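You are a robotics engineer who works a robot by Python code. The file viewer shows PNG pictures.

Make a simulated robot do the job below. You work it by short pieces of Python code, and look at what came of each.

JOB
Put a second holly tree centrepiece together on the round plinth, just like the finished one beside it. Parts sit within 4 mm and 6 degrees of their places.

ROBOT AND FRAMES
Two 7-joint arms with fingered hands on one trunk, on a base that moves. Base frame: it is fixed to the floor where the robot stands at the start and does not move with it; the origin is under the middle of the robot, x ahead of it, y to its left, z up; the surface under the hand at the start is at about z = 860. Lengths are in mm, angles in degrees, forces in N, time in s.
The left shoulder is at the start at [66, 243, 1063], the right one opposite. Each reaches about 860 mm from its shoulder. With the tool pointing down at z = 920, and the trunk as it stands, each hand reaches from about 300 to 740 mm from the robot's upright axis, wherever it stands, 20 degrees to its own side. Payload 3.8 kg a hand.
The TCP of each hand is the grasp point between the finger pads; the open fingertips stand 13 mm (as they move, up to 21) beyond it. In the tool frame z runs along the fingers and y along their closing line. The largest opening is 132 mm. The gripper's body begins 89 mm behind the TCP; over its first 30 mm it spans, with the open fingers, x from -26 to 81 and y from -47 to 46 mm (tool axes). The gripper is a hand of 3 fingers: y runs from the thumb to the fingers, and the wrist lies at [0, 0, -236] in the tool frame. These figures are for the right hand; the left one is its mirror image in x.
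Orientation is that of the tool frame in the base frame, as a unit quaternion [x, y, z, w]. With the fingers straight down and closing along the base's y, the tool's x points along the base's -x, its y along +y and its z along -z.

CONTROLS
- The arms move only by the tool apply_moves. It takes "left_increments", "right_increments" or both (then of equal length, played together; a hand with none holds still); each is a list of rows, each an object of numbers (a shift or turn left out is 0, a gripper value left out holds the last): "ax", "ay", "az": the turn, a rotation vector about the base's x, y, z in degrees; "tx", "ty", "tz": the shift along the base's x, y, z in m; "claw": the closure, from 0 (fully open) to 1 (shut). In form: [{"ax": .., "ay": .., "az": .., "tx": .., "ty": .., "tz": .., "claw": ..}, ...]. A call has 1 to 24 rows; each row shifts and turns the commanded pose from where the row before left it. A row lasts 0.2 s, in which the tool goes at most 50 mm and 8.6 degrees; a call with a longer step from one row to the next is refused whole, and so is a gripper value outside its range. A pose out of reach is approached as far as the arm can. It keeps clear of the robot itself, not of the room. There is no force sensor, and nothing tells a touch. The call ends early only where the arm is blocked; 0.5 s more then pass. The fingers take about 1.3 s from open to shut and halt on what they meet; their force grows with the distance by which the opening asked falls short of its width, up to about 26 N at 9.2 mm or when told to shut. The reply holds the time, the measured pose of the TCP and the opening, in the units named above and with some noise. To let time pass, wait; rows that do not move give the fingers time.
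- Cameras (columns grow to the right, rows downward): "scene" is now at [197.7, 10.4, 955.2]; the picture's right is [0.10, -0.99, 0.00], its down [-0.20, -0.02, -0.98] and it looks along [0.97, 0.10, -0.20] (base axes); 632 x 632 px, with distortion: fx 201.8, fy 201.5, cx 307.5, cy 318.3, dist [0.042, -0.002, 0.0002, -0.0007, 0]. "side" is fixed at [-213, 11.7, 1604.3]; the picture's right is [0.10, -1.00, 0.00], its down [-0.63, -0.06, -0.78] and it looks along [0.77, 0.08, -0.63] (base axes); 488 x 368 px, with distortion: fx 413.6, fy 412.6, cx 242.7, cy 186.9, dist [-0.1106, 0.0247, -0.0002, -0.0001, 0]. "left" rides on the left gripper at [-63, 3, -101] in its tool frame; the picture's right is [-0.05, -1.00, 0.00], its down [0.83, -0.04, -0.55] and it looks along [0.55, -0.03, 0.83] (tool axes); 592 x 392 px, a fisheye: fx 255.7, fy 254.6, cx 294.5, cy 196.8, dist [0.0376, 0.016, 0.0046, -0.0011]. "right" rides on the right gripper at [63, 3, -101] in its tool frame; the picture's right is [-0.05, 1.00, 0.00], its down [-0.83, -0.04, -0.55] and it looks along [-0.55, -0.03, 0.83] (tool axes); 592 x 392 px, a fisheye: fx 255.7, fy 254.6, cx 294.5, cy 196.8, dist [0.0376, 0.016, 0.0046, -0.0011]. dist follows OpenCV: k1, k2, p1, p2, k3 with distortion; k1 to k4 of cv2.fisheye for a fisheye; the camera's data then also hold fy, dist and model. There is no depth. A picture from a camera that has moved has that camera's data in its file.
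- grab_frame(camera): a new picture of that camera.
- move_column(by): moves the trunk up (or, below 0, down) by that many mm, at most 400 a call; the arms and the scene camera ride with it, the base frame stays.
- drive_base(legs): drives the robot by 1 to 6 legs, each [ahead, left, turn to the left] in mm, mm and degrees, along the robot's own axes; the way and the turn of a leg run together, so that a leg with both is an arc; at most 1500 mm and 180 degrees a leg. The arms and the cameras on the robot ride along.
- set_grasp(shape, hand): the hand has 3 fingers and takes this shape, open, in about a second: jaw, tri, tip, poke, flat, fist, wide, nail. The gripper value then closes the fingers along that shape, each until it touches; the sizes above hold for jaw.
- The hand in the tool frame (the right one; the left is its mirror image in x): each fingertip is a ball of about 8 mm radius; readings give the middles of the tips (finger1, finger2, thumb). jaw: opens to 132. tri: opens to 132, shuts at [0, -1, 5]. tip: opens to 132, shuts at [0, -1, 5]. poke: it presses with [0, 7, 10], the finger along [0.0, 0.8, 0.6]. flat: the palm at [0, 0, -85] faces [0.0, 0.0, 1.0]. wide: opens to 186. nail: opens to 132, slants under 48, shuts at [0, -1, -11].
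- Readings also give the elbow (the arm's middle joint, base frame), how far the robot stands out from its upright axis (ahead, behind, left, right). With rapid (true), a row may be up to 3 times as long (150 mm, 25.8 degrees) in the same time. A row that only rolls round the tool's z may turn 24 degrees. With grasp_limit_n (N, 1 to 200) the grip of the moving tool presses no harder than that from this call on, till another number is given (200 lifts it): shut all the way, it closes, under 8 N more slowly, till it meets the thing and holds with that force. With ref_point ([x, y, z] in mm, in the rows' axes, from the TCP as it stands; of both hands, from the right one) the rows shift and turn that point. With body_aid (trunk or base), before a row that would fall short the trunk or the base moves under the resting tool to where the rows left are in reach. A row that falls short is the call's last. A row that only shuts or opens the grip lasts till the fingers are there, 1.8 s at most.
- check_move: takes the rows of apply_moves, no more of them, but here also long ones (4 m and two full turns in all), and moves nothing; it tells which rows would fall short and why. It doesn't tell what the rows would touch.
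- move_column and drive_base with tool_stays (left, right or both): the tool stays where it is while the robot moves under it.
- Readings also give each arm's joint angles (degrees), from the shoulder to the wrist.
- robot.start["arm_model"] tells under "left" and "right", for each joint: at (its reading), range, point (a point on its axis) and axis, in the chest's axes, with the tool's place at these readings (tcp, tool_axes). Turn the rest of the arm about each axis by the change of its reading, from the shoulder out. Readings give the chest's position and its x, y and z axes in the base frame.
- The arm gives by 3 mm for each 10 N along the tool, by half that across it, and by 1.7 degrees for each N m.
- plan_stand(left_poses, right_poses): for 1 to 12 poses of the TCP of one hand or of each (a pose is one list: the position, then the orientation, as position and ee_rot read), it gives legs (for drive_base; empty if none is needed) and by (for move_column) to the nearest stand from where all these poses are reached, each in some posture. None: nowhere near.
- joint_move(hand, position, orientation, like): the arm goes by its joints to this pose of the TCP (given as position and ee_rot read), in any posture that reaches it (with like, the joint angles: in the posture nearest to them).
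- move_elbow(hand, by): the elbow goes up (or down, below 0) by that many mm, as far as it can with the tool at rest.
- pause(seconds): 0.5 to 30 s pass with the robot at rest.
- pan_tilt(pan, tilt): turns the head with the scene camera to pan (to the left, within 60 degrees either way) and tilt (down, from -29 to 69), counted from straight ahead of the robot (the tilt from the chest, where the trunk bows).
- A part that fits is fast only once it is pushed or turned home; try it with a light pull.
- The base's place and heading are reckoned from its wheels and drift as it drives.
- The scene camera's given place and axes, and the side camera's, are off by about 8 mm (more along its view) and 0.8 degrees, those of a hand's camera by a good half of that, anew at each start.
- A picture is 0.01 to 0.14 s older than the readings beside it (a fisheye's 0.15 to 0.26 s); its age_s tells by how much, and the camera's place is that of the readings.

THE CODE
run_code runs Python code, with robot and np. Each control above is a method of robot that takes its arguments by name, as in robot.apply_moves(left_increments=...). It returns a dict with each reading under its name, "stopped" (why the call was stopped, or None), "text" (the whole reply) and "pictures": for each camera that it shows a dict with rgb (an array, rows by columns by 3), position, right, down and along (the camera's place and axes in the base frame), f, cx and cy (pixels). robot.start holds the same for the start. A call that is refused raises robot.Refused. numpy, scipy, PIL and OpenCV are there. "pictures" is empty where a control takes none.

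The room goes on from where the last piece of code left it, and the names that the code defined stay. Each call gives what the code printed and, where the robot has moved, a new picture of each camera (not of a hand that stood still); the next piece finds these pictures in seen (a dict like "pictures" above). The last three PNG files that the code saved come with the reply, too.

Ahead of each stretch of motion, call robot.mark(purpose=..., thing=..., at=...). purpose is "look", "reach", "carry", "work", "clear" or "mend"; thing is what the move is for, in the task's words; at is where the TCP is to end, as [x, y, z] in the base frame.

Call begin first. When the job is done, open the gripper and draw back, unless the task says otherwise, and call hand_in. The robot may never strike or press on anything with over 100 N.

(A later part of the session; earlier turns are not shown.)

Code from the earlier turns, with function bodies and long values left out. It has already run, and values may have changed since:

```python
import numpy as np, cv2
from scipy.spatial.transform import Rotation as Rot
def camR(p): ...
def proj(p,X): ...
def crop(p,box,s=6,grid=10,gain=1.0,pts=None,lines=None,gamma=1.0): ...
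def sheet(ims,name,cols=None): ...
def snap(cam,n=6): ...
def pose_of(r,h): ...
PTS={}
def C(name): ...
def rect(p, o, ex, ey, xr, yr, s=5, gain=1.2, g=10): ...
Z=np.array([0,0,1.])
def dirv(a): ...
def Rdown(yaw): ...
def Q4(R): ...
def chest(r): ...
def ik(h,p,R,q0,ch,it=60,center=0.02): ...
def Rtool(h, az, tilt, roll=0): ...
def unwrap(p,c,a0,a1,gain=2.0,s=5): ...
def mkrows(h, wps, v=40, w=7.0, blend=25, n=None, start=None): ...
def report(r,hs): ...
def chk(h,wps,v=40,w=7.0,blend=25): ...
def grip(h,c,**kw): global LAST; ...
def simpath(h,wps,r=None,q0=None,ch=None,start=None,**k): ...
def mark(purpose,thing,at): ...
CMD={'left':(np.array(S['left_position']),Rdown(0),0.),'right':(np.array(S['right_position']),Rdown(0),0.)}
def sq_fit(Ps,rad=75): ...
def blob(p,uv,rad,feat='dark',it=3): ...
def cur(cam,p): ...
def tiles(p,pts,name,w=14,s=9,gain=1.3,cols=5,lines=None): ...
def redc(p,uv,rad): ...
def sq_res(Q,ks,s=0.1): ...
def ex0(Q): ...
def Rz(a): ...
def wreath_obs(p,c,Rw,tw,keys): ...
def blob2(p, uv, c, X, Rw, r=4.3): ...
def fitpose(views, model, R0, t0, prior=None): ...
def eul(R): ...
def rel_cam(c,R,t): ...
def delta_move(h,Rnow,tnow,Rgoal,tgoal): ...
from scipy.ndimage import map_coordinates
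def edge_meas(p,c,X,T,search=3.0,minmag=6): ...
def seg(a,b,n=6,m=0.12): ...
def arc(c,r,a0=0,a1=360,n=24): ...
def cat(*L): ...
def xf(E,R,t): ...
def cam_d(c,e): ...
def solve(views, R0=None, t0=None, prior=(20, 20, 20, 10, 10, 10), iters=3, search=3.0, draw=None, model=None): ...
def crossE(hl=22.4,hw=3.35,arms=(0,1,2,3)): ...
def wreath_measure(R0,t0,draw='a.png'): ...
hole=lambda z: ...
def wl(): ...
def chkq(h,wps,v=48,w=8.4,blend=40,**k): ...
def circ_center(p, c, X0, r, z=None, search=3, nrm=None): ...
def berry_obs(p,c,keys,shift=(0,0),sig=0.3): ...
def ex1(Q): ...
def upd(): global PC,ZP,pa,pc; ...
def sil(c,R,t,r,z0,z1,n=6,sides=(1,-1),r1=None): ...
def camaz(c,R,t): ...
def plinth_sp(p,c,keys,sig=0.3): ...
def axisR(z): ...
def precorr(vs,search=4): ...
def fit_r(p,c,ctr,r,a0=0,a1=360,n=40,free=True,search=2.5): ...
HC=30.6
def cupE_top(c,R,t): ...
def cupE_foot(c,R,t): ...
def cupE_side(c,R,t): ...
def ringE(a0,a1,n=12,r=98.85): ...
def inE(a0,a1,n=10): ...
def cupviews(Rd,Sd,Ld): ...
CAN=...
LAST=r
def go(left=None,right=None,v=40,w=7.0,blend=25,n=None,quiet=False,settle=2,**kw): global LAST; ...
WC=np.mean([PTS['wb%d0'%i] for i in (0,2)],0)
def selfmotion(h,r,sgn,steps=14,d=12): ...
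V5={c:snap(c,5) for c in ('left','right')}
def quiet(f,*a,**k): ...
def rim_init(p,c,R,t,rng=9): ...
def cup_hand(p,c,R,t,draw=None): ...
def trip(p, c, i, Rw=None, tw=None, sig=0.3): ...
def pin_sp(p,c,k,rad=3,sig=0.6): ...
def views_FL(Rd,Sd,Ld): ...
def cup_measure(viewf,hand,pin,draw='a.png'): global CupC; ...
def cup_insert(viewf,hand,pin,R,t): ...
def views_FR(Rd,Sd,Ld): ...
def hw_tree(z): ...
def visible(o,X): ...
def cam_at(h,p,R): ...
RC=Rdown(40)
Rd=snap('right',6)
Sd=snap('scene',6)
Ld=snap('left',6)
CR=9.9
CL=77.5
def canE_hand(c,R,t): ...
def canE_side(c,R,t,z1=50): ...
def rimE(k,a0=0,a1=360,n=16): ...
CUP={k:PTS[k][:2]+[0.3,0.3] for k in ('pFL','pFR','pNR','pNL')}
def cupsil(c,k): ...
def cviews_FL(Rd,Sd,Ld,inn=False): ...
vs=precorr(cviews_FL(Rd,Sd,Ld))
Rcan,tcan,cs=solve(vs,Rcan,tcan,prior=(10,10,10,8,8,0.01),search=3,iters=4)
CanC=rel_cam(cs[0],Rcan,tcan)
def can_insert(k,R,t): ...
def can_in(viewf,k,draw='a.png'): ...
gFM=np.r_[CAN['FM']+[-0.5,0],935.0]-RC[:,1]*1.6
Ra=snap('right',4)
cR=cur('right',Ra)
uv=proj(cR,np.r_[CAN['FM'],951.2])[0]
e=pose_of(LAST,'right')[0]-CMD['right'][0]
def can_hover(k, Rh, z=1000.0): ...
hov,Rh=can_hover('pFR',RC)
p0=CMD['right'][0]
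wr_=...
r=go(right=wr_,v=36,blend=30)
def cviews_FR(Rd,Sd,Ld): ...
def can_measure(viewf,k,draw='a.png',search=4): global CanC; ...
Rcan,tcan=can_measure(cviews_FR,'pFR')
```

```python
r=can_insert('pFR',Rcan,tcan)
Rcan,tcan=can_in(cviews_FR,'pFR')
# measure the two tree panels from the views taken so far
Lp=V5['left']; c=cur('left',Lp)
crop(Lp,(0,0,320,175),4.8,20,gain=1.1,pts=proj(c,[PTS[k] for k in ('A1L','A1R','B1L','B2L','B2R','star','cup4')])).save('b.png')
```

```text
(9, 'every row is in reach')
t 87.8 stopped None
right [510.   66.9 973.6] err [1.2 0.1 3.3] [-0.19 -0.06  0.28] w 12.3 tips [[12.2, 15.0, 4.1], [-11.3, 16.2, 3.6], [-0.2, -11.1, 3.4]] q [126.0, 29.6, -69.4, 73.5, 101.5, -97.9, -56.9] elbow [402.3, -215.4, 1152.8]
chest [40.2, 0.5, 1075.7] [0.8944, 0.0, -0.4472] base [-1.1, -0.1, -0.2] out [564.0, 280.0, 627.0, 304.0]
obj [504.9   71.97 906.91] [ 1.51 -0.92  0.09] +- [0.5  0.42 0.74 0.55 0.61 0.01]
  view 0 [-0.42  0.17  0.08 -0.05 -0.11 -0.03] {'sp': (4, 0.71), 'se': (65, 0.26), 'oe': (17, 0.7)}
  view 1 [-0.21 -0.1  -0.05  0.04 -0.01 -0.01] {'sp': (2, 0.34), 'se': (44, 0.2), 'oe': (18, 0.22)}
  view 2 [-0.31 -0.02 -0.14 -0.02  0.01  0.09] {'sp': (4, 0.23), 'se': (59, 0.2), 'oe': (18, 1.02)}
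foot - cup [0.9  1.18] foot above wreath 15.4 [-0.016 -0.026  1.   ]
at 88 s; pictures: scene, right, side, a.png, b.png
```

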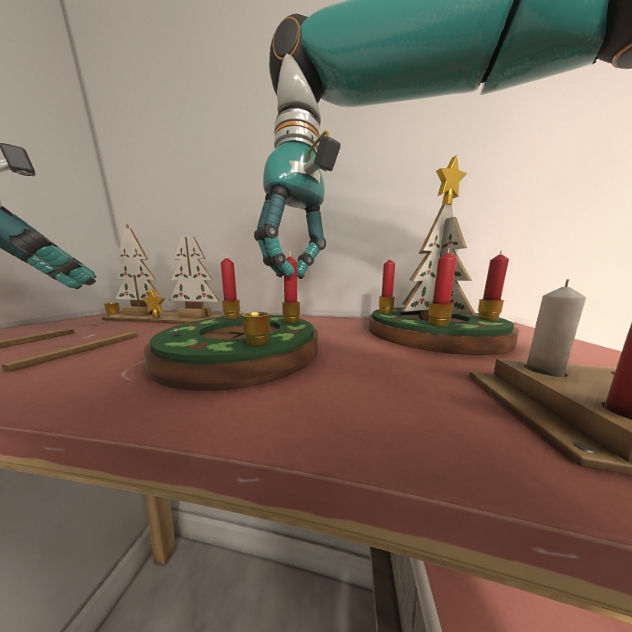

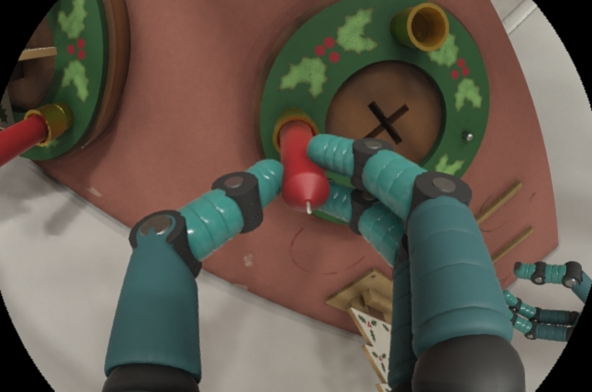

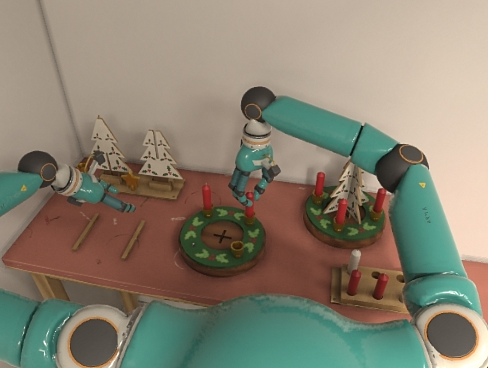

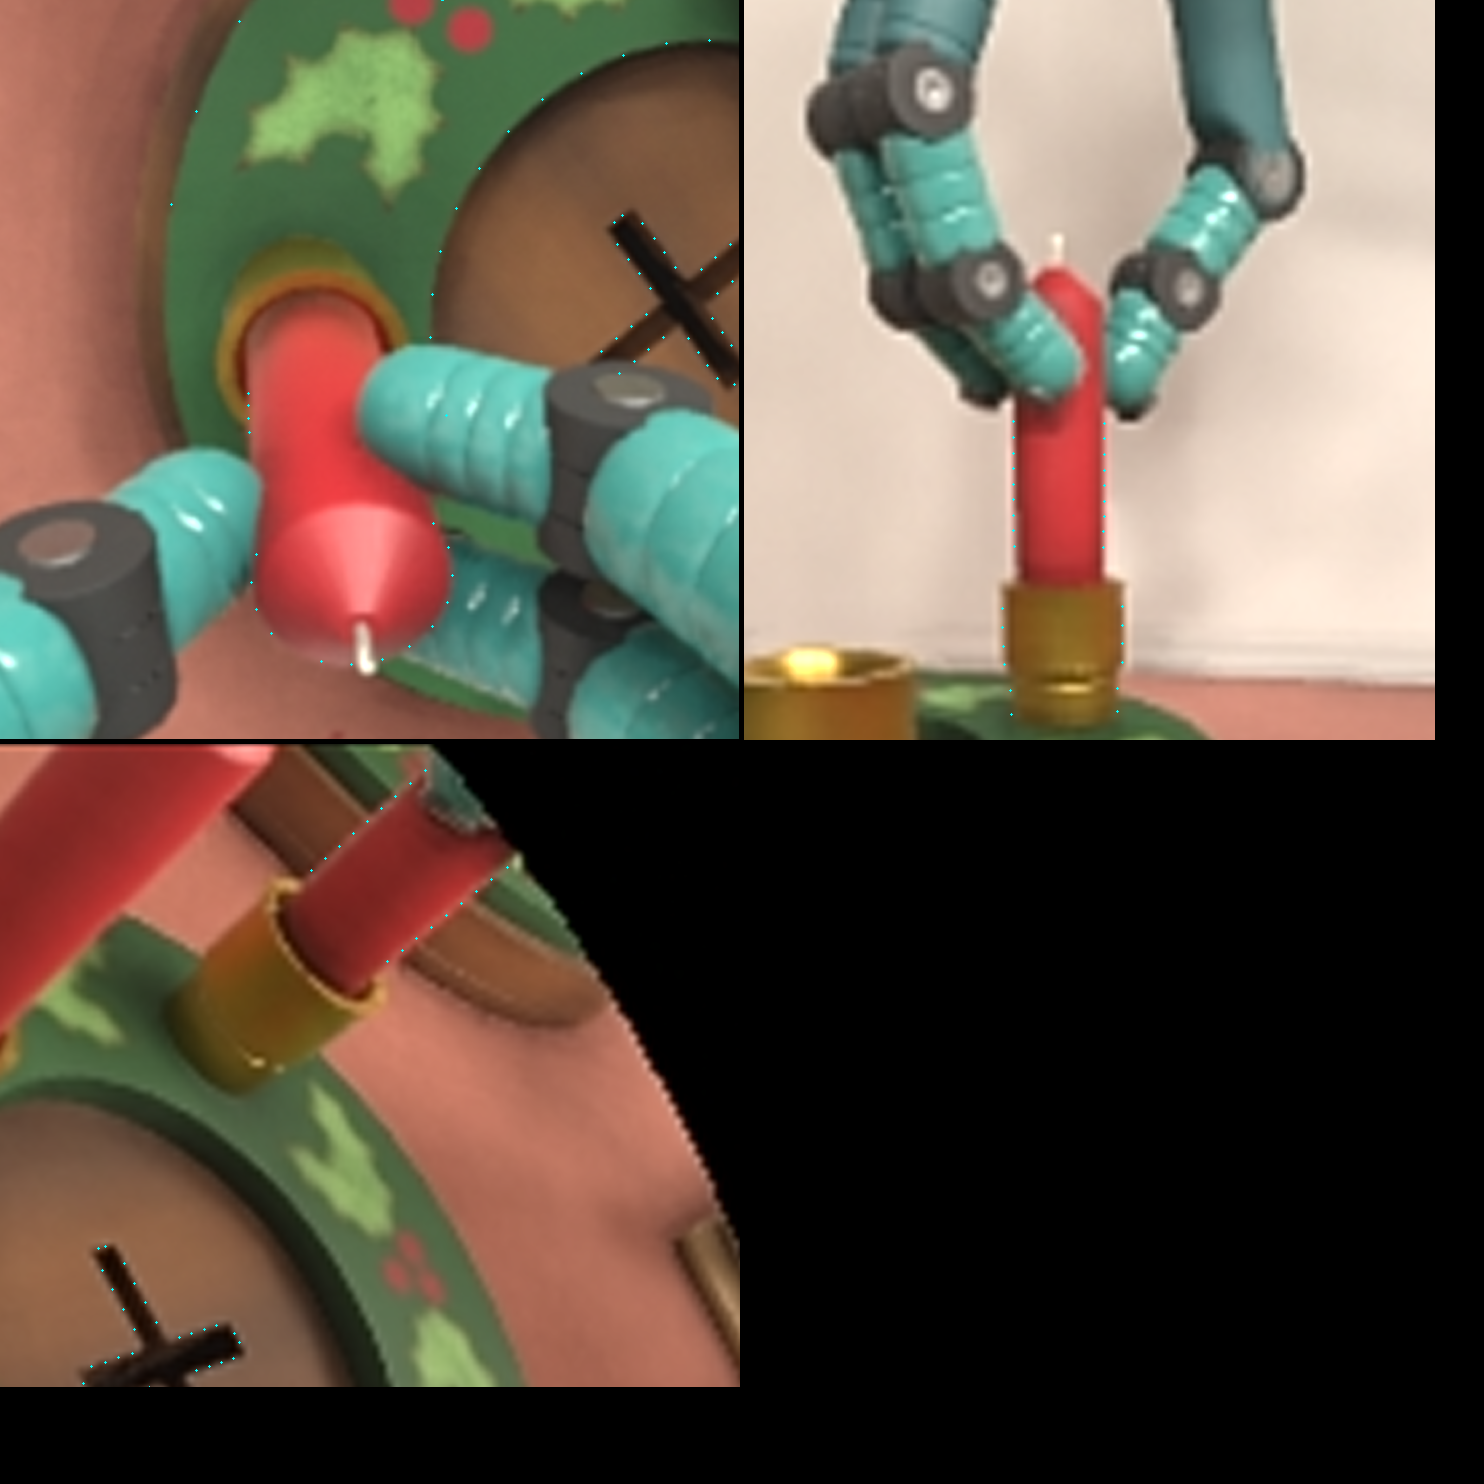

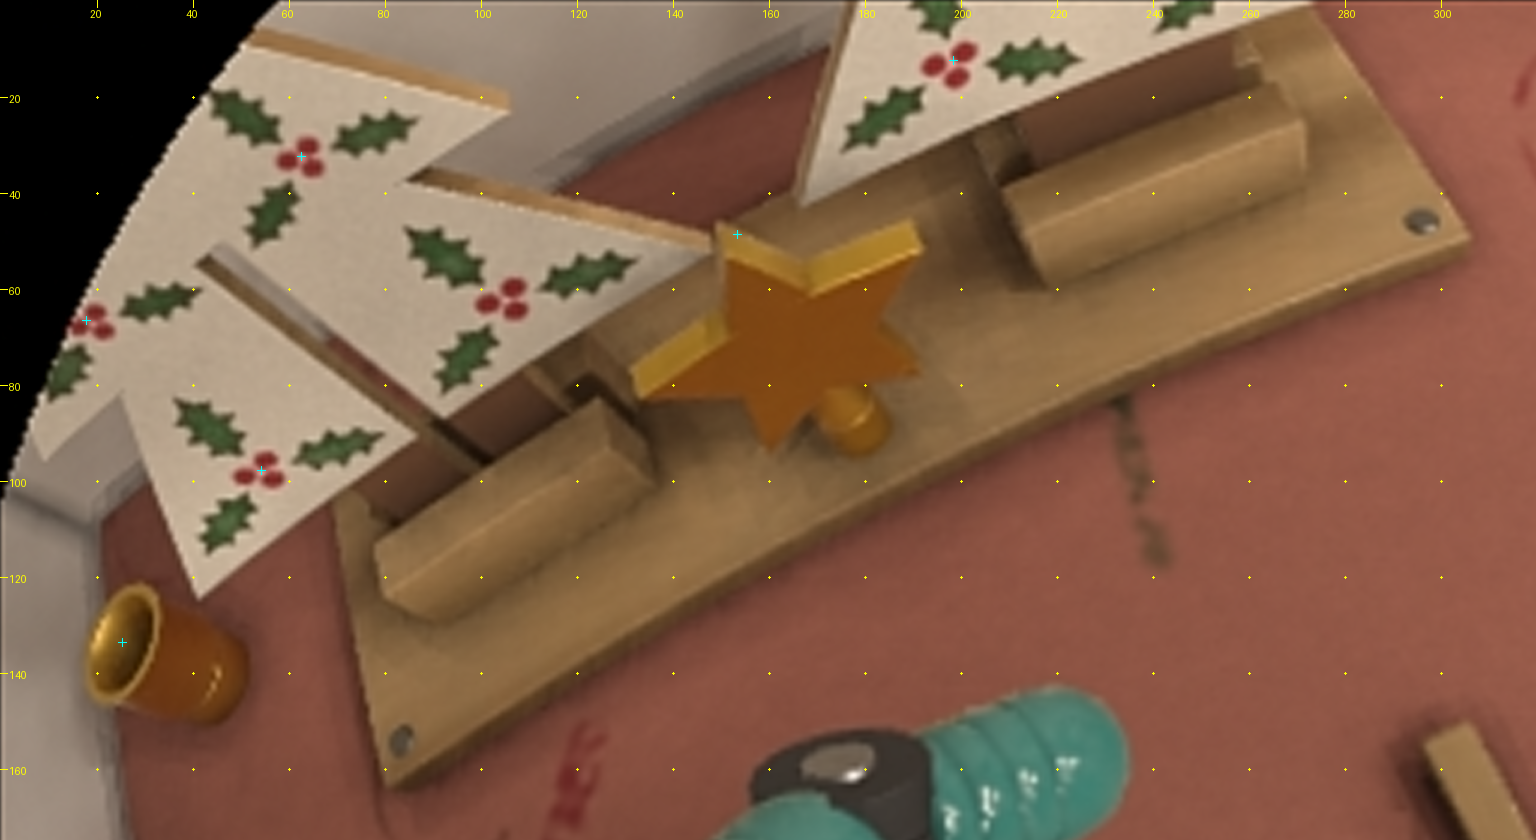

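```python
Sx=snap('scene',8); cS=precorr([cviews_FR(snap('right',1),Sx,snap('left',1))[1]])[0]['c']
ims=[]
for k,X in (('pFL',np.r_[CUP['pFL'],WC[2]]),('pFR',np.r_[CUP['pFR'],WC[2]]),('fc3',np.r_[PTS['fc3'][:2],WC[2]])):
    az=np.degrees(np.arctan2(X[1]-cS['position'][1],X[0]-cS['position'][0])); ims.append(rect(cS,X,dirv(az-90),Z,(-25,25),(0,110),7,gain=1.2,g=5))
sheet(ims,'a.png')
# panel B and A rectified from the close left view and the right view
cLp=precorr([dict(p=Lp,c=cur('left',Lp),se=cat(crossE(22.3,3.2),ringE(20,220,20)),sp=[(PTS[k],uv,0.5) for k,uv in (('A1L',(198.2,13.2)),('B1L',(54.0,97.7)),('B2R',(62.7,32.7)),('cup4',(25.6,134.0)))],sig=(0.6,0.15))])[0]['c']
def plane_of(ks):
    Ps=np.array([PTS[k] for k in ks]); c0=Ps.mean(0); n=np.linalg.svd(Ps-c0)[2][2]; n*=np.sign(n[0]); ex=np.cross(n,Z); ex/=np.linalg.norm(ex); ez=np.cross(ex,n); return c0,n,ex,ez
for ks in (('A1L','A1R','A2L','A2R','A3L','A3R'),('B1L','B2L','B2R','B3L','B3R')):
    c0,n,ex,ez=plane_of(ks); print(c0.round(1),n.round(3),np.degrees(np.arctan2(n[1],n[0])).round(2),np.degrees(np.arcsin(n[2])).round(2),[((PTS[k]-c0)@ex).round(1) for k in ks],[((PTS[k]-c0)@ez).round(1) for k in ks])
```

```text
[650.9 329.8 965.6] [ 0.995 -0.089 -0.048] -5.1 -2.75 [np.float64(-29.1), np.float64(30.0), np.float64(-22.9), np.float64(23.3), np.float64(-17.6), np.float64(16.3)] [np.float64(-45.8), np.float64(-45.9), np.float64(0.8), np.float64(1.0), np.float64(45.1), np.float64(44.8)]
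[666.4 484.8 974.6] [ 0.992 -0.118 -0.054] -6.77 -3.07 [np.float64(-22.7), np.float64(-16.9), np.float64(29.7), np.float64(-12.4), np.float64(22.4)] [np.float64(-55.0), np.float64(-7.9), np.float64(-8.3), np.float64(35.8), np.float64(35.4)]
at 88 s; pictures: a.png
```

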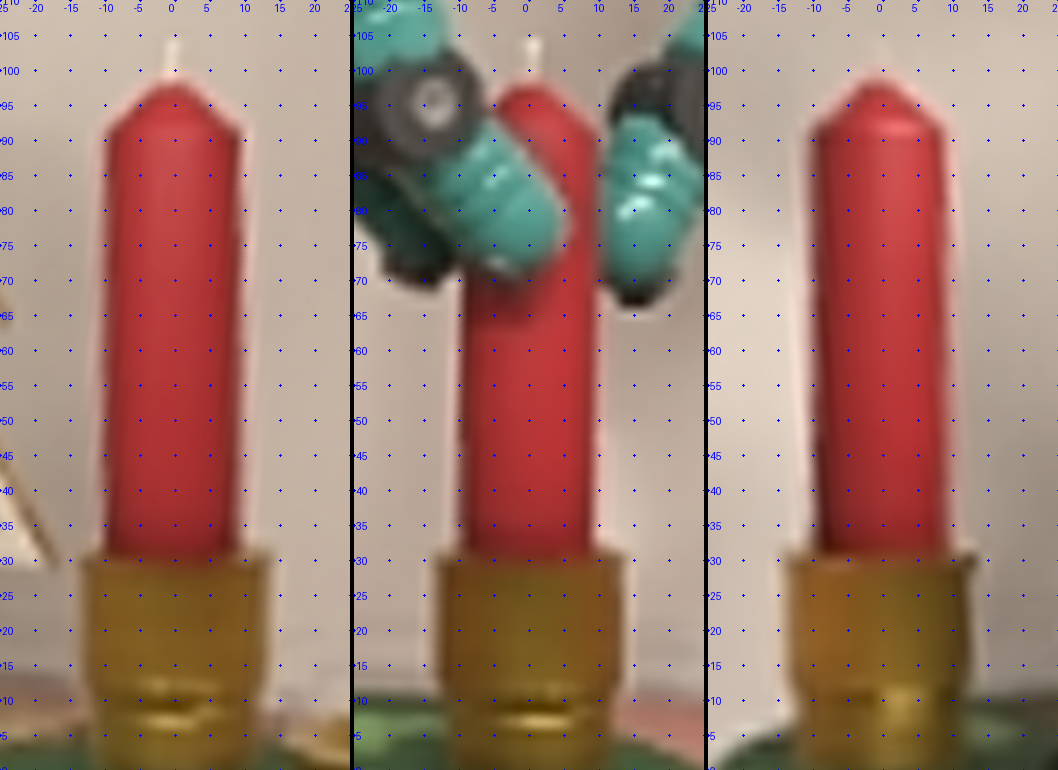

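```python
def frame_from(az,lean): # columns: in-plane right (seen from the robot), normal away, up
    return Rz(az-90)@Rot.from_euler('x',-lean,degrees=True).as_matrix()
RA0=frame_from(-5.4,2.9); print(RA0.round(3))
aA=(PTS['A1L']+PTS['A1R'])/2
cRd=precorr([cviews_FL(Rd,Sd,Ld)[0]])[0]['c']
I1=rect(cRd,aA,RA0[:,0],RA0[:,2],(-75,75),(-60,135),5,gain=1.3)
bB=PTS['B1L']+RA0[:,0]*29.5
I2=rect(cLp,bB,RA0[:,0],RA0[:,2],(-75,75),(-60,135),5,gain=1.1)
sheet([I1,I2],'a.png')
sheet([rect(C('scene0'),aA,RA0[:,0],RA0[:,2],(-75,75),(-60,165),4.6,gain=1.2),rect(C('scene0'),bB,RA0[:,0],RA0[:,2],(-75,75),(-60,165),4.6,gain=1.2)],'b.png')
```

```text
[[-0.094  0.994  0.05 ]
 [-0.996 -0.094 -0.005]
 [ 0.    -0.051  0.999]]
at 88 s; pictures: a.png, b.png
```

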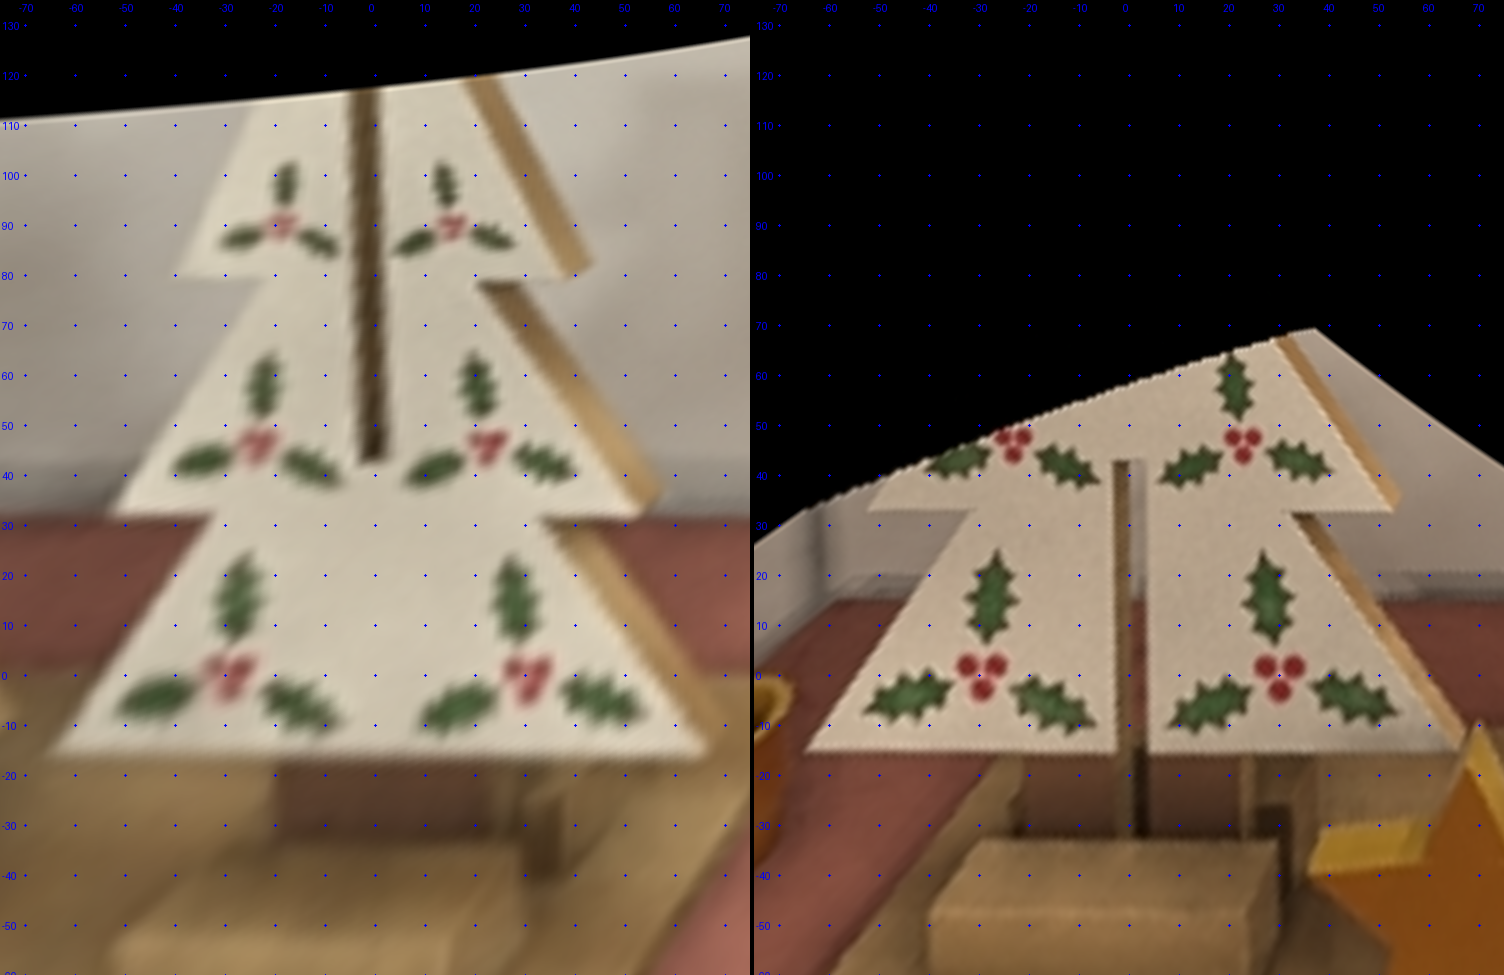

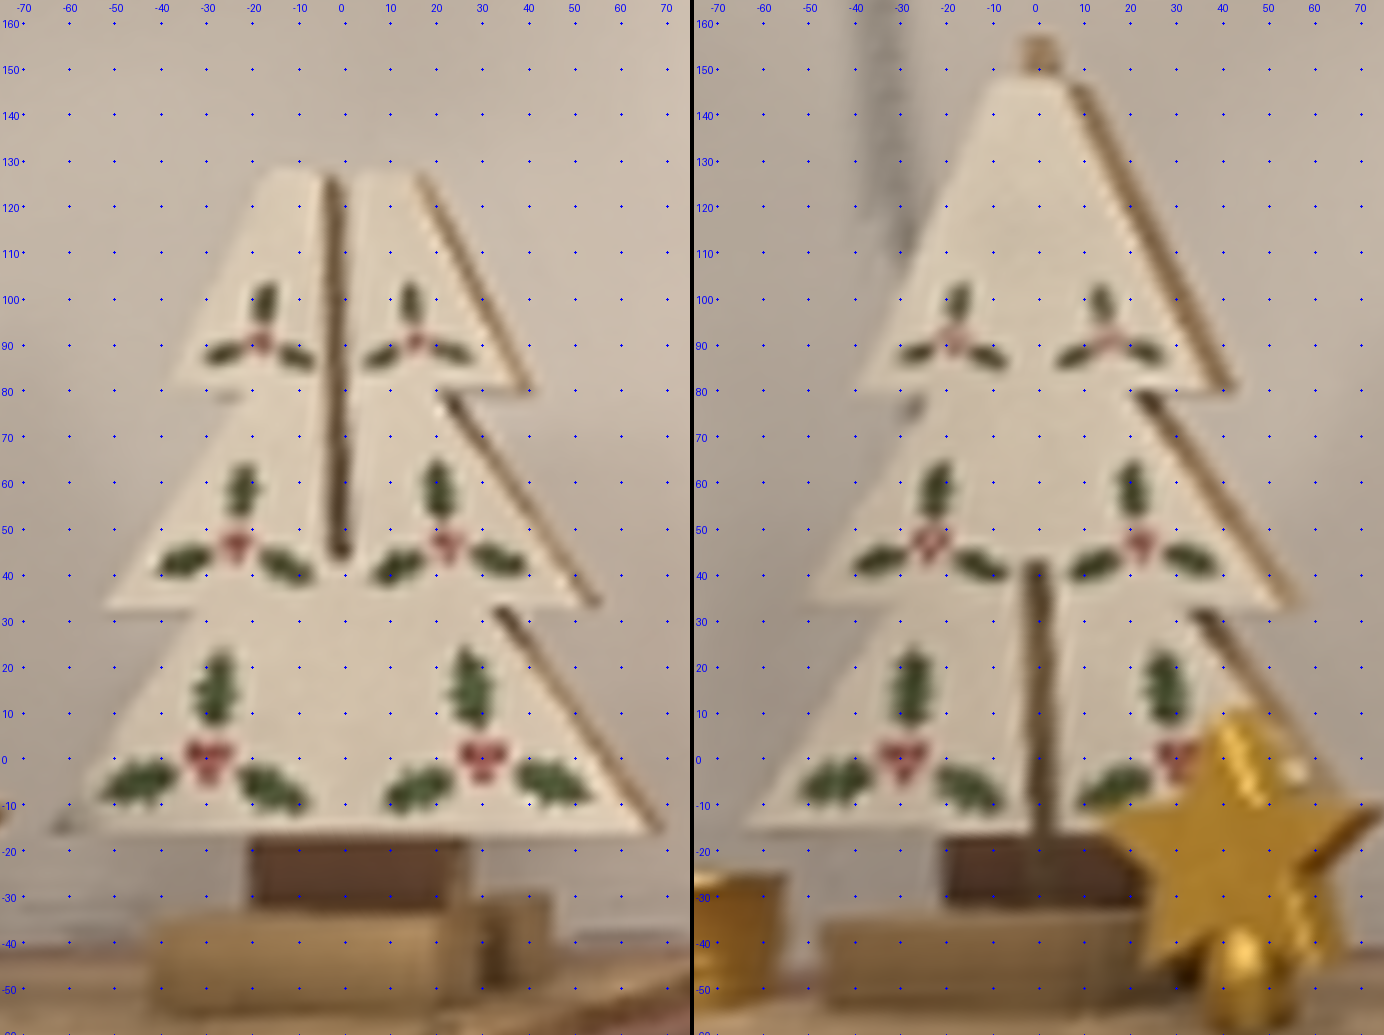

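```python
p0=CMD['right'][0]+[0,0,2.5]
RW_=Rtool('right',64,30,180); pW=np.array([392.,-12,1014])
wr_=[(p0+[-10,-9,22],None,None),(p0+[-55,-48,42],Rtool('right',48,10,180),None),(pW,RW_,0.6)]
print(chkq('right',wr_,v=28,w=6,blend=26))
mark('clear','red candle',pW)
r=go(right=[(p0,None,0.68)],n=3,quiet=True,settle=1)
r=go(right=wr_,v=28,w=6,blend=26,settle=0)
mark('mend','tree panel with the top slot',[655,330,1015])
r=robot.move_elbow(hand='left',by=-140); LAST=r; report(r,['left']); print([l for l in r['text'].split('\n') if 'elbow' in l])
```

```text
(10, 'every row is in reach')
t 91.8 stopped None
right [ 391.9  -11.5 1015.1] err [-0.1  0.5  1.1] [-0.07 -0.08 -0.17] w 52.8 tips [[11.8, 33.5, 5.4], [-12.2, 34.2, 4.4], [-0.2, -34.7, 3.8]] q [114.9, 63.7, -52.5, 131.5, 96.9, -77.0, -55.7] elbow [353.5, -410.2, 1146.2]
chest [40.7, 0.5, 1075.3] [0.894, 0.0, -0.4481] base [-1.1, -0.1, -0.2] out [524.0, 280.0, 627.0, 478.0]
t 94.1 stopped None
left [479.9 375.5 961.5] err [-0.1  0.5  1.5] [-0.2   0.12  0.24] w 56.0 tips [[-12.5, 36.5, 5.2], [12.2, 35.7, 5.0], [-0.5, -36.6, 3.8]] q [16.1, 79.9, 35.7, 117.4, -84.6, 76.8, -96.6] elbow [103.7, 561.2, 1008.9]
chest [40.9, -0.2, 1072.3] [0.8916, 0.0, -0.4529] base [-1.1, -0.1, -0.2] out [524.0, 280.0, 630.0, 478.0]
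['left_elbow: [103.7, 561.2, 1008.9]', 'right_elbow: [354.7, -404.5, 1148.2]']
at 94 s; pictures: scene, right, side
```

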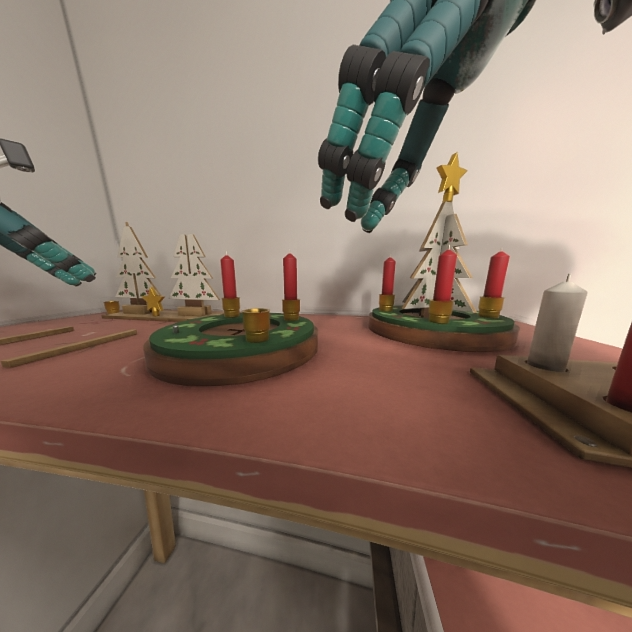

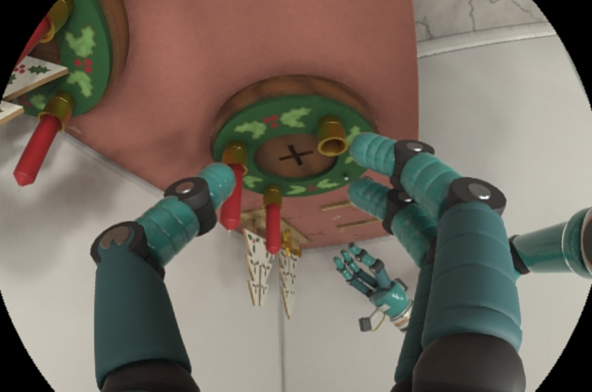

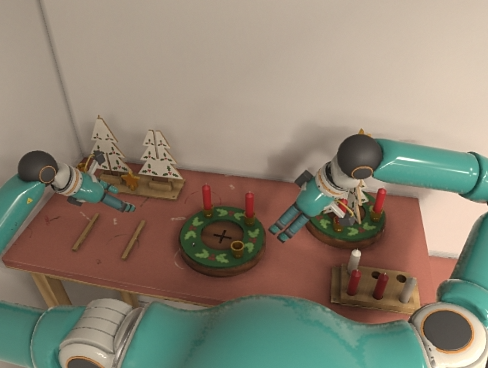

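```python
RA0=frame_from(-5.4,2.3)
oA=aA+RA0[:,1]*3.0     # mid-plane, at the level of the low berries
AZ=84.6; RA=Rdown(AZ)
gA=oA+RA0[:,2]*91+[0,0,4.5]; print(oA,gA, oA+RA0[:,2]*128)
def fwd(R,t): return Rot.from_rotvec(np.radians(-t)*dirv(AZ)).as_matrix()@R
print(fwd(RA,15)[:,2])
wl_=[([560,335,1010],Rtool('left',-5,42,-25),0.6),([605,330,1072],fwd(RA,22),0.62),([644,330,1072],fwd(RA,12),0.64),(gA+[-2,0,22],fwd(RA,4),0.68)]
print(Rot.from_matrix(Rtool('left',-5,42,-25)).inv().__mul__(Rot.from_matrix(fwd(RA,22))).magnitude()*57.3, (Rot.from_matrix(Rtool('left',-5,42,25)).inv()*Rot.from_matrix(fwd(RA,22))).magnitude()*57.3)
for v,w in ((40,8.2),(34,7.6),(30,7.2)): print(chkq('left',wl_+[(gA,RA,0.7),(gA+[0,0,26],RA,None)],v=v,w=w,blend=20))
simpath('left',wl_+[(gA,RA,0.7),(gA+[0,0,26],RA,None)],v=30,w=7,blend=20)
```

```text
[651.80616318 329.25181128 919.74322903] [ 655.44194863  328.90812837 1015.16991899] [ 656.92023502  328.76838916 1047.64011161]
[ 0.2576704  -0.02435702 -0.96592583]
67.36162189004361 115.77718822100015
(20, 'every row is in reach')
(22, 'every row is in reach')
(23, 'every row is in reach')
0 [484. 373. 962.] [ 16.  81.  35. 118. -85.  75. -94.] e0.0 [ 106.  560. 1014.] 26
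3 [512. 359. 980.] [ 19.  89.  29. 120. -91.  68. -67.] e0.0 [ 123.  561. 1056.] 24
6 [ 543.  343. 1000.] [ 29. 109.  10. 120. -93.  54. -35.] e0.0 [ 140.  542. 1161.] 24
9 [ 566.  334. 1019.] [ 15. 132.  15. 113. -81.  42. -13.] e0.0 [ 157.  477. 1264.] 15
12 [ 580.  333. 1037.] [  6. 136.  25. 102. -70.  50.  -3.] e0.0 [ 180.  456. 1275.] 11
15 [ 593.  331. 1056.] [ -4. 140.  35.  90. -61.  60.   7.] e0.0 [ 206.  438. 1276.] 7
18 [ 614.  330. 1072.] [-16. 146.  45.  70. -52.  72.  13.] e0.0 [ 246.  408. 1268.] 1
19 [ 638.  330. 1070.] [-48. 147.  99.  51. -81.  95.  15.] e68.4 [ 295.  413. 1195.] 0
20 [ 650.  329. 1049.] [-50. 147.  99.  44. -81.  97.  14.] e153.8 [ 297.  414. 1189.] 0
21 [ 655.  329. 1024.] [-52. 147.  99.  40. -81.  98.  14.] e203.7 [ 299.  416. 1182.] 0
22 [ 655.  329. 1032.] [-52. 147.  99.  38. -81. 100.  15.] e220.9 [ 299.  416. 1181.] 0
23 [ 655.  329. 1041.] [-51. 147.  99.  38. -81. 101.  15.] e225.9 [ 298.  416. 1184.] 0
at 94 s; pictures: scene, side
```

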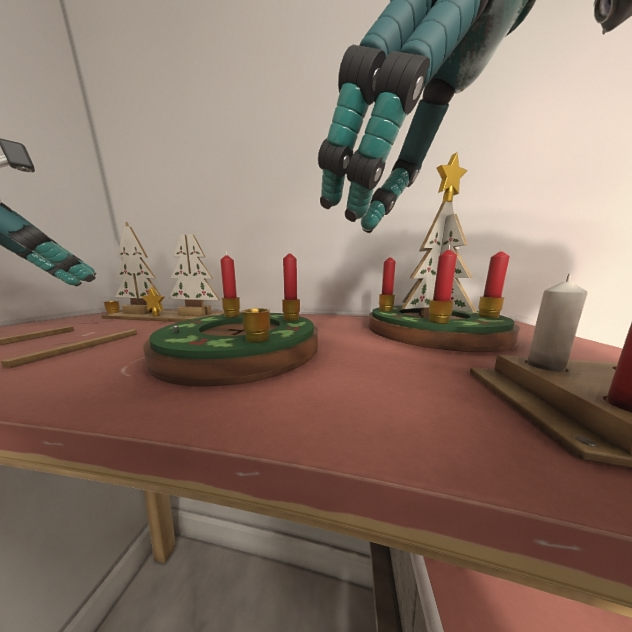

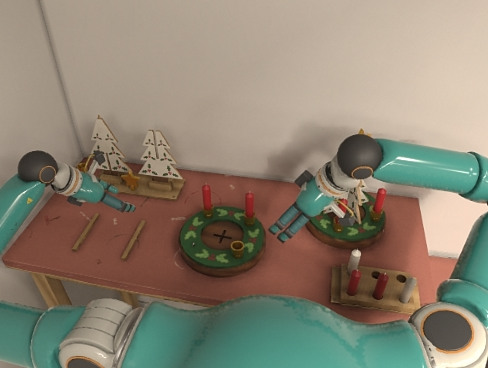

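```python
def simq(h,wps,center=0.0,v=15,w=3.5,blend=20,r=None,q0=None,start=None,ch=None):
    r=r or LAST; q=np.array(q0 if q0 is not None else r[h+'_joint angles']); ch=ch or chest(r)
    rows,ps=mkrows(h,wps,v,w,blend,start=start); out=[]
    for p,R,c in ps:
        q,e,el,mg=ik(h,p,R,q,ch,16,center=center); out.append((p,q,e,el,mg))
    return out
def summ(o):
    Q=np.array([a[1] for a in o]); E=np.array([a[3] for a in o])
    return 'end %s maxerr %.0f j2max %.0f minmargin %.0f elbow y max %.0f z min %.0f'%(Q[-1].round(),max(a[2] for a in o),Q[:,1].max(),min(a[4] for a in o),E[:,1].max(),E[:,2].min())
tail=[([605,330,1072],fwd(RA,22),0.62),([644,330,1072],fwd(RA,12),0.64),(gA+[-2,0,22],fwd(RA,4),0.68),(gA,RA,0.7),(gA+[0,0,26],RA,None)]
def Rz_tool(az,tilt,yaw): # tool tilted toward az, with the heading 'yaw' of Rdown
    return Rot.from_rotvec(np.radians(-tilt)*dirv(az+90)).as_matrix()@Rdown(yaw)
for via,az,tl,yaw in [([550,370,950],-30,25,20),([560,350,960],-40,25,30),([540,400,940],-20,15,20),([560,380,950],-20,15,30),([560,330,980],-45,30,30),([570,380,975],-30,20,35),([560,400,960],-40,25,30)]:
    for cen in (0,0.01):
        print(via,az,tl,cen,summ(simq('left',[(via,Rz_tool(az,tl,yaw),0.6)]+tail,cen)))
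```

```text
[550, 370, 950] -30 25 0 end [ 121.   52.  -52.   36. -106.  115.    4.] maxerr 0 j2max 99 minmargin 0 elbow y max 561 z min 1012
[550, 370, 950] -30 25 0.01 end [126.  55. -69.  36. -91. 110.   5.] maxerr 0 j2max 103 minmargin 5 elbow y max 561 z min 1013
[560, 350, 960] -40 25 0 end [ 121.   52.  -52.   36. -106.  115.    4.] maxerr 0 j2max 99 minmargin 0 elbow y max 560 z min 1012
[560, 350, 960] -40 25 0.01 end [126.  55. -70.  36. -91. 110.   5.] maxerr 0 j2max 103 minmargin 5 elbow y max 561 z min 1013
[540, 400, 940] -20 15 0 end [ 121.   52.  -52.   36. -106.  115.    4.] maxerr 0 j2max 104 minmargin 0 elbow y max 561 z min 1012
[540, 400, 940] -20 15 0.01 end [126.  55. -71.  36. -90. 110.   5.] maxerr 0 j2max 106 minmargin 5 elbow y max 562 z min 1013
[560, 380, 950] -20 15 0 end [ 121.   52.  -52.   36. -106.  115.    4.] maxerr 0 j2max 103 minmargin 0 elbow y max 561 z min 1012
[560, 380, 950] -20 15 0.01 end [127.  55. -71.  36. -90. 110.   5.] maxerr 0 j2max 108 minmargin 5 elbow y max 561 z min 1013
[560, 330, 980] -45 30 0 end [ 121.   52.  -52.   36. -106.  115.    4.] maxerr 0 j2max 99 minmargin 0 elbow y max 560 z min 1012
[560, 330, 980] -45 30 0.01 end [126.  55. -70.  36. -90. 110.   5.] maxerr 0 j2max 102 minmargin 5 elbow y max 561 z min 1013
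[570, 380, 975] -30 20 0 end [ 121.   52.  -52.   36. -106.  115.    4.] maxerr 0 j2max 103 minmargin 0 elbow y max 561 z min 1012
[570, 380, 975] -30 20 0.01 end [126.  55. -70.  36. -91. 110.   5.] maxerr 0 j2max 105 minmargin 5 elbow y max 561 z min 1013
[560, 400, 960] -40 25 0 end [ 121.   52.  -52.   36. -106.  115.    4.] maxerr 0 j2max 98 minmargin 0 elbow y max 561 z min 1012
[560, 400, 960] -40 25 0.01 end [126.  55. -70.  36. -91. 110.   5.] maxerr 0 j2max 103 minmargin 5 elbow y max 561 z min 1013
at 94 s; pictures: none, as the robot has not moved
```

```python
mark('reach','tree panel with the top slot',gA)
via=([560,350,962],Rz_tool(-42,26,30),0.6)
r=go(left=[via],v=26,w=7,settle=0)
for cen in (0,0.01): print(summ(simq('left',tail,cen)))
print(chkq('left',tail,v=26,w=7,blend=20))
```

```text
t 97.0 stopped None
left [560.4 351.2 962.9] err [0.4 1.2 0.9] [-0.1   0.17  0.06] w 54.1 tips [[-12.5, 35.8, 5.8], [11.6, 35.4, 4.1], [-0.3, -36.6, 3.9]] q [67.6, 85.8, -18.0, 97.6, -82.8, 84.9, -30.1] elbow [227.1, 526.7, 1076.3]
chest [41.2, 1.7, 1075.0] [0.8939, 0.0, -0.4483] base [-1.1, -0.1, -0.2] out [595.0, 280.0, 599.0, 478.0]
end [ 120.   53.  -52.   37. -106.  115.    5.] maxerr 0 j2max 86 minmargin 0 elbow y max 530 z min 1071
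end [125.  55. -69.  37. -91. 110.   6.] maxerr 0 j2max 86 minmargin 5 elbow y max 530 z min 1073
(15, 'every row is in reach')
at 97 s; pictures: scene, left, side
```

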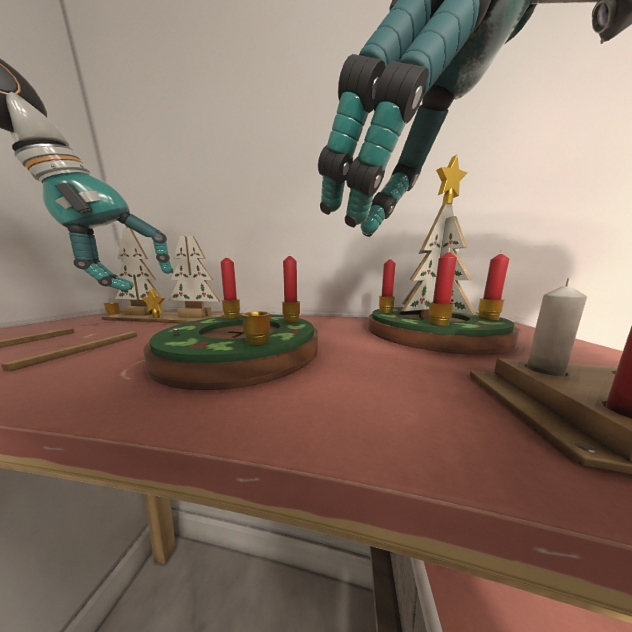

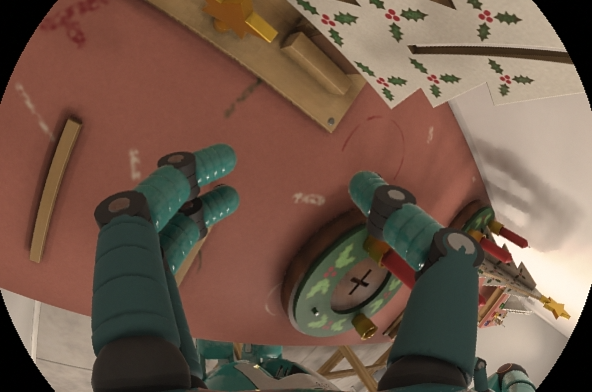

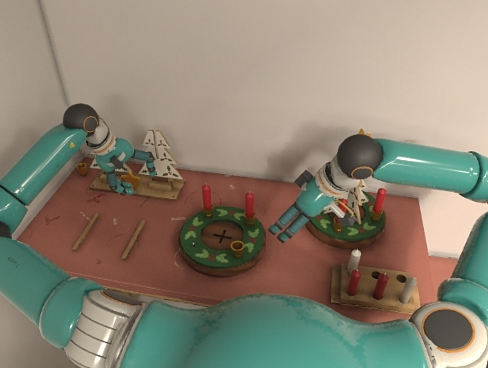

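```python
TH=3.0
BER={'1L':(-29.7,0),'1R':(29.7,0),'2L':(-23,46.3),'2R':(23,46.3),'3L':(-17.1,90.5),'3R':(17.1,90.5)}; BRAD={'1':6.5,'2':5.2,'3':4.2}
PMOD={}
for k,(x,z) in BER.items(): PMOD['f'+k]=np.array([x,-TH,z]); PMOD['b'+k]=np.array([x,TH,z])
def panel_berries(p,c,R,t,keys,grow=1.0,sig=0.3):
    im=p['rgb']; F=((im[...,0]-im[...,1])/(im.sum(2)+30)).astype(np.float32); ob={}
    for k in keys:
        X=R@PMOD[k]+t; r=BRAD[k[1]]*grow; d=np.zeros(2)
        a,b=np.meshgrid(np.arange(-r-2,r+2.01,0.35),np.arange(-r-2,r+2.01,0.35)); a=a.ravel(); b=b.ravel(); rr=np.hypot(a,b)
        for _ in range(6):
            uv=proj(c,X+np.outer(a+d[0],R[:,0])+np.outer(b+d[1],R[:,2])); f=map_coordinates(F,[uv[:,1],uv[:,0]],order=1,mode='nearest')
            bg=np.percentile(f[rr<r+2],45); w=np.clip(f-bg-0.25*(f[rr<r].max()-bg),0,None)*(rr<r); d=d+np.array([w@a,w@b])/w.sum()
        ob[k]=tuple(proj(c,X+d[0]*R[:,0]+d[1]*R[:,2])[0])+(sig,)
    return ob
La=snap('left',6); cL=cur('left',La); Sa=snap('scene',6); Ra=snap('right',6)
R_,t_=RA0,oA; FK=['f1L','f1R','f2L','f2R','f3R']
for g in (1.5,1.1,1):
    ob=panel_berries(La,cL,R_,t_,FK,g); R_,t_,rms,sd=fitpose([(cL,ob)],PMOD,R_,t_,prior=(4,4,4,2,2,2)); print(t_.round(1),eul(R_),rms)
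rect(cL,t_-TH*R_[:,1],R_[:,0],R_[:,2],(-75,75),(-40,140),7,gain=1.4,g=5).save('a.png')
```

```text
[652.5 328.9 920.7] [ -2.26   0.49 -95.54] 0.43588359488420086
[652.5 328.9 920.7] [ -2.25   0.49 -95.53] 0.4232583770962051
[652.5 328.9 920.6] [ -2.26   0.5  -95.53] 0.4212060705955135
at 97 s; pictures: a.png
```

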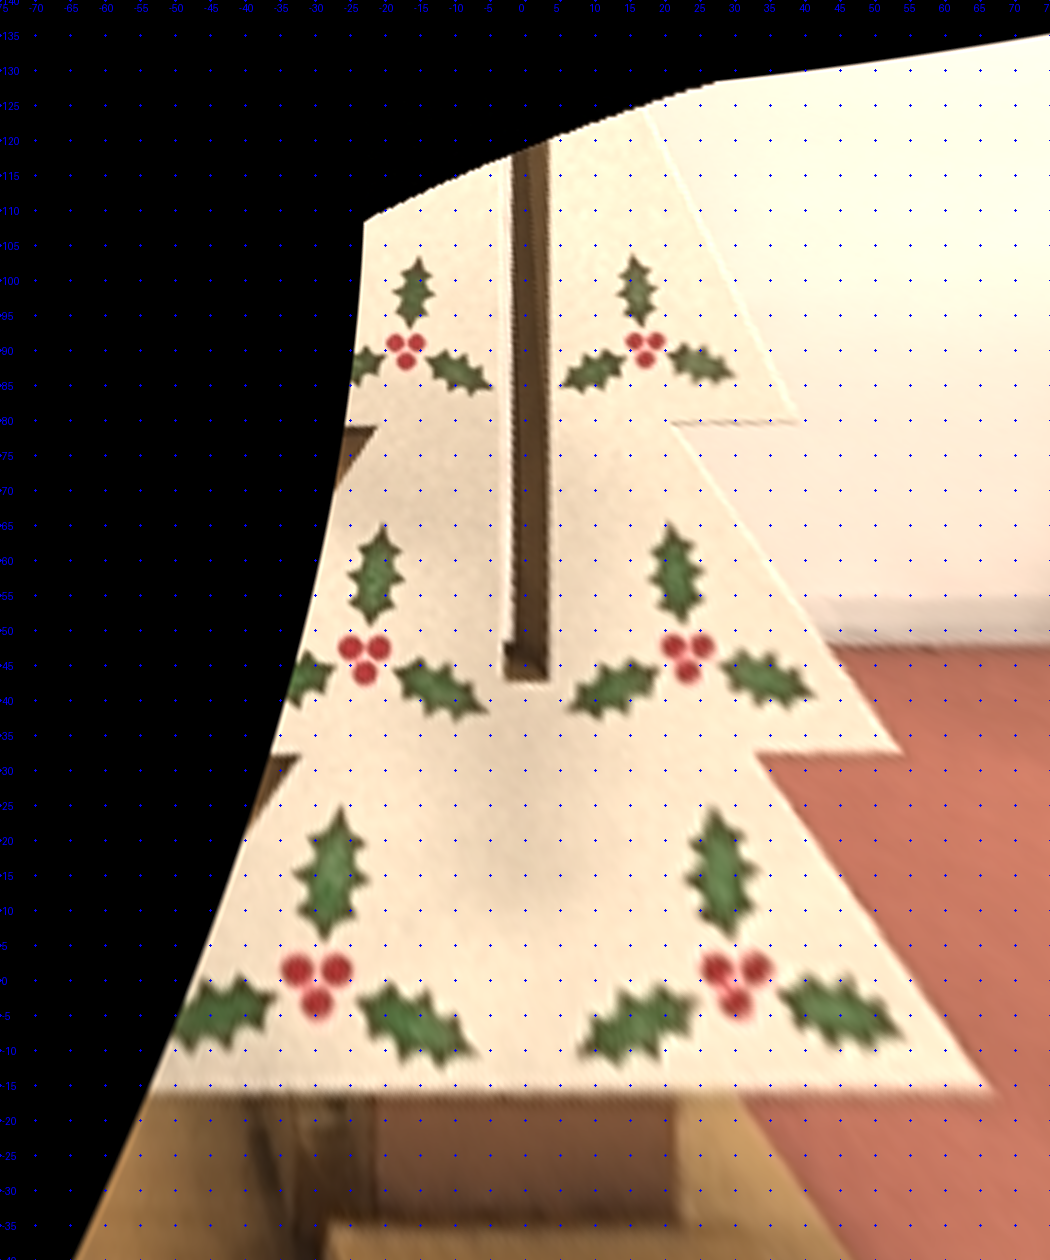

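```python
oA=np.array([652.2,329.0,920.1]); RA0=frame_from(-5.45,2.25)
gA=oA+RA0[:,2]*91+[0,0,4.5]-RA0[:,1]*1.0
tail=[([605,330,1072],fwd(RA,22),0.62),([644,329.5,1073],fwd(RA,12),0.64),(gA+[-2,0,24],fwd(RA,4),0.68),(gA,RA,0.72)]
r=go(left=tail,v=24,w=6.5,blend=16)
Lb=snap('left',6); Rb=snap('right',6); Sb=snap('scene',6)
crop(Lb,(190,0,420,260),4.5,20,gain=1.2).save('a.png')
sheet([crop(Rb,(225,200,315,340),6,gain=1.3),crop(Sb,(150,190,235,325),6,gain=1.2)],'b.png')
```

```text
t 100.5 stopped None
left [ 653.3  328.6 1017.9] err [-1.5 -0.2  2.3] [-0.08 -0.08  0.21] w 37.6 tips [[-12.6, 25.7, 5.6], [11.7, 27.6, 5.2], [0.4, -26.7, 4.2]] q [119.5, 56.8, -61.6, 43.6, -95.0, 109.9, 8.9] elbow [373.5, 369.9, 1153.9]
chest [40.3, -0.4, 1075.0] [0.893, 0.0, -0.4501] base [-1.1, -0.1, -0.2] out [722.0, 280.0, 434.0, 478.0]
at 101 s; pictures: scene, left, side, a.png, b.png
```

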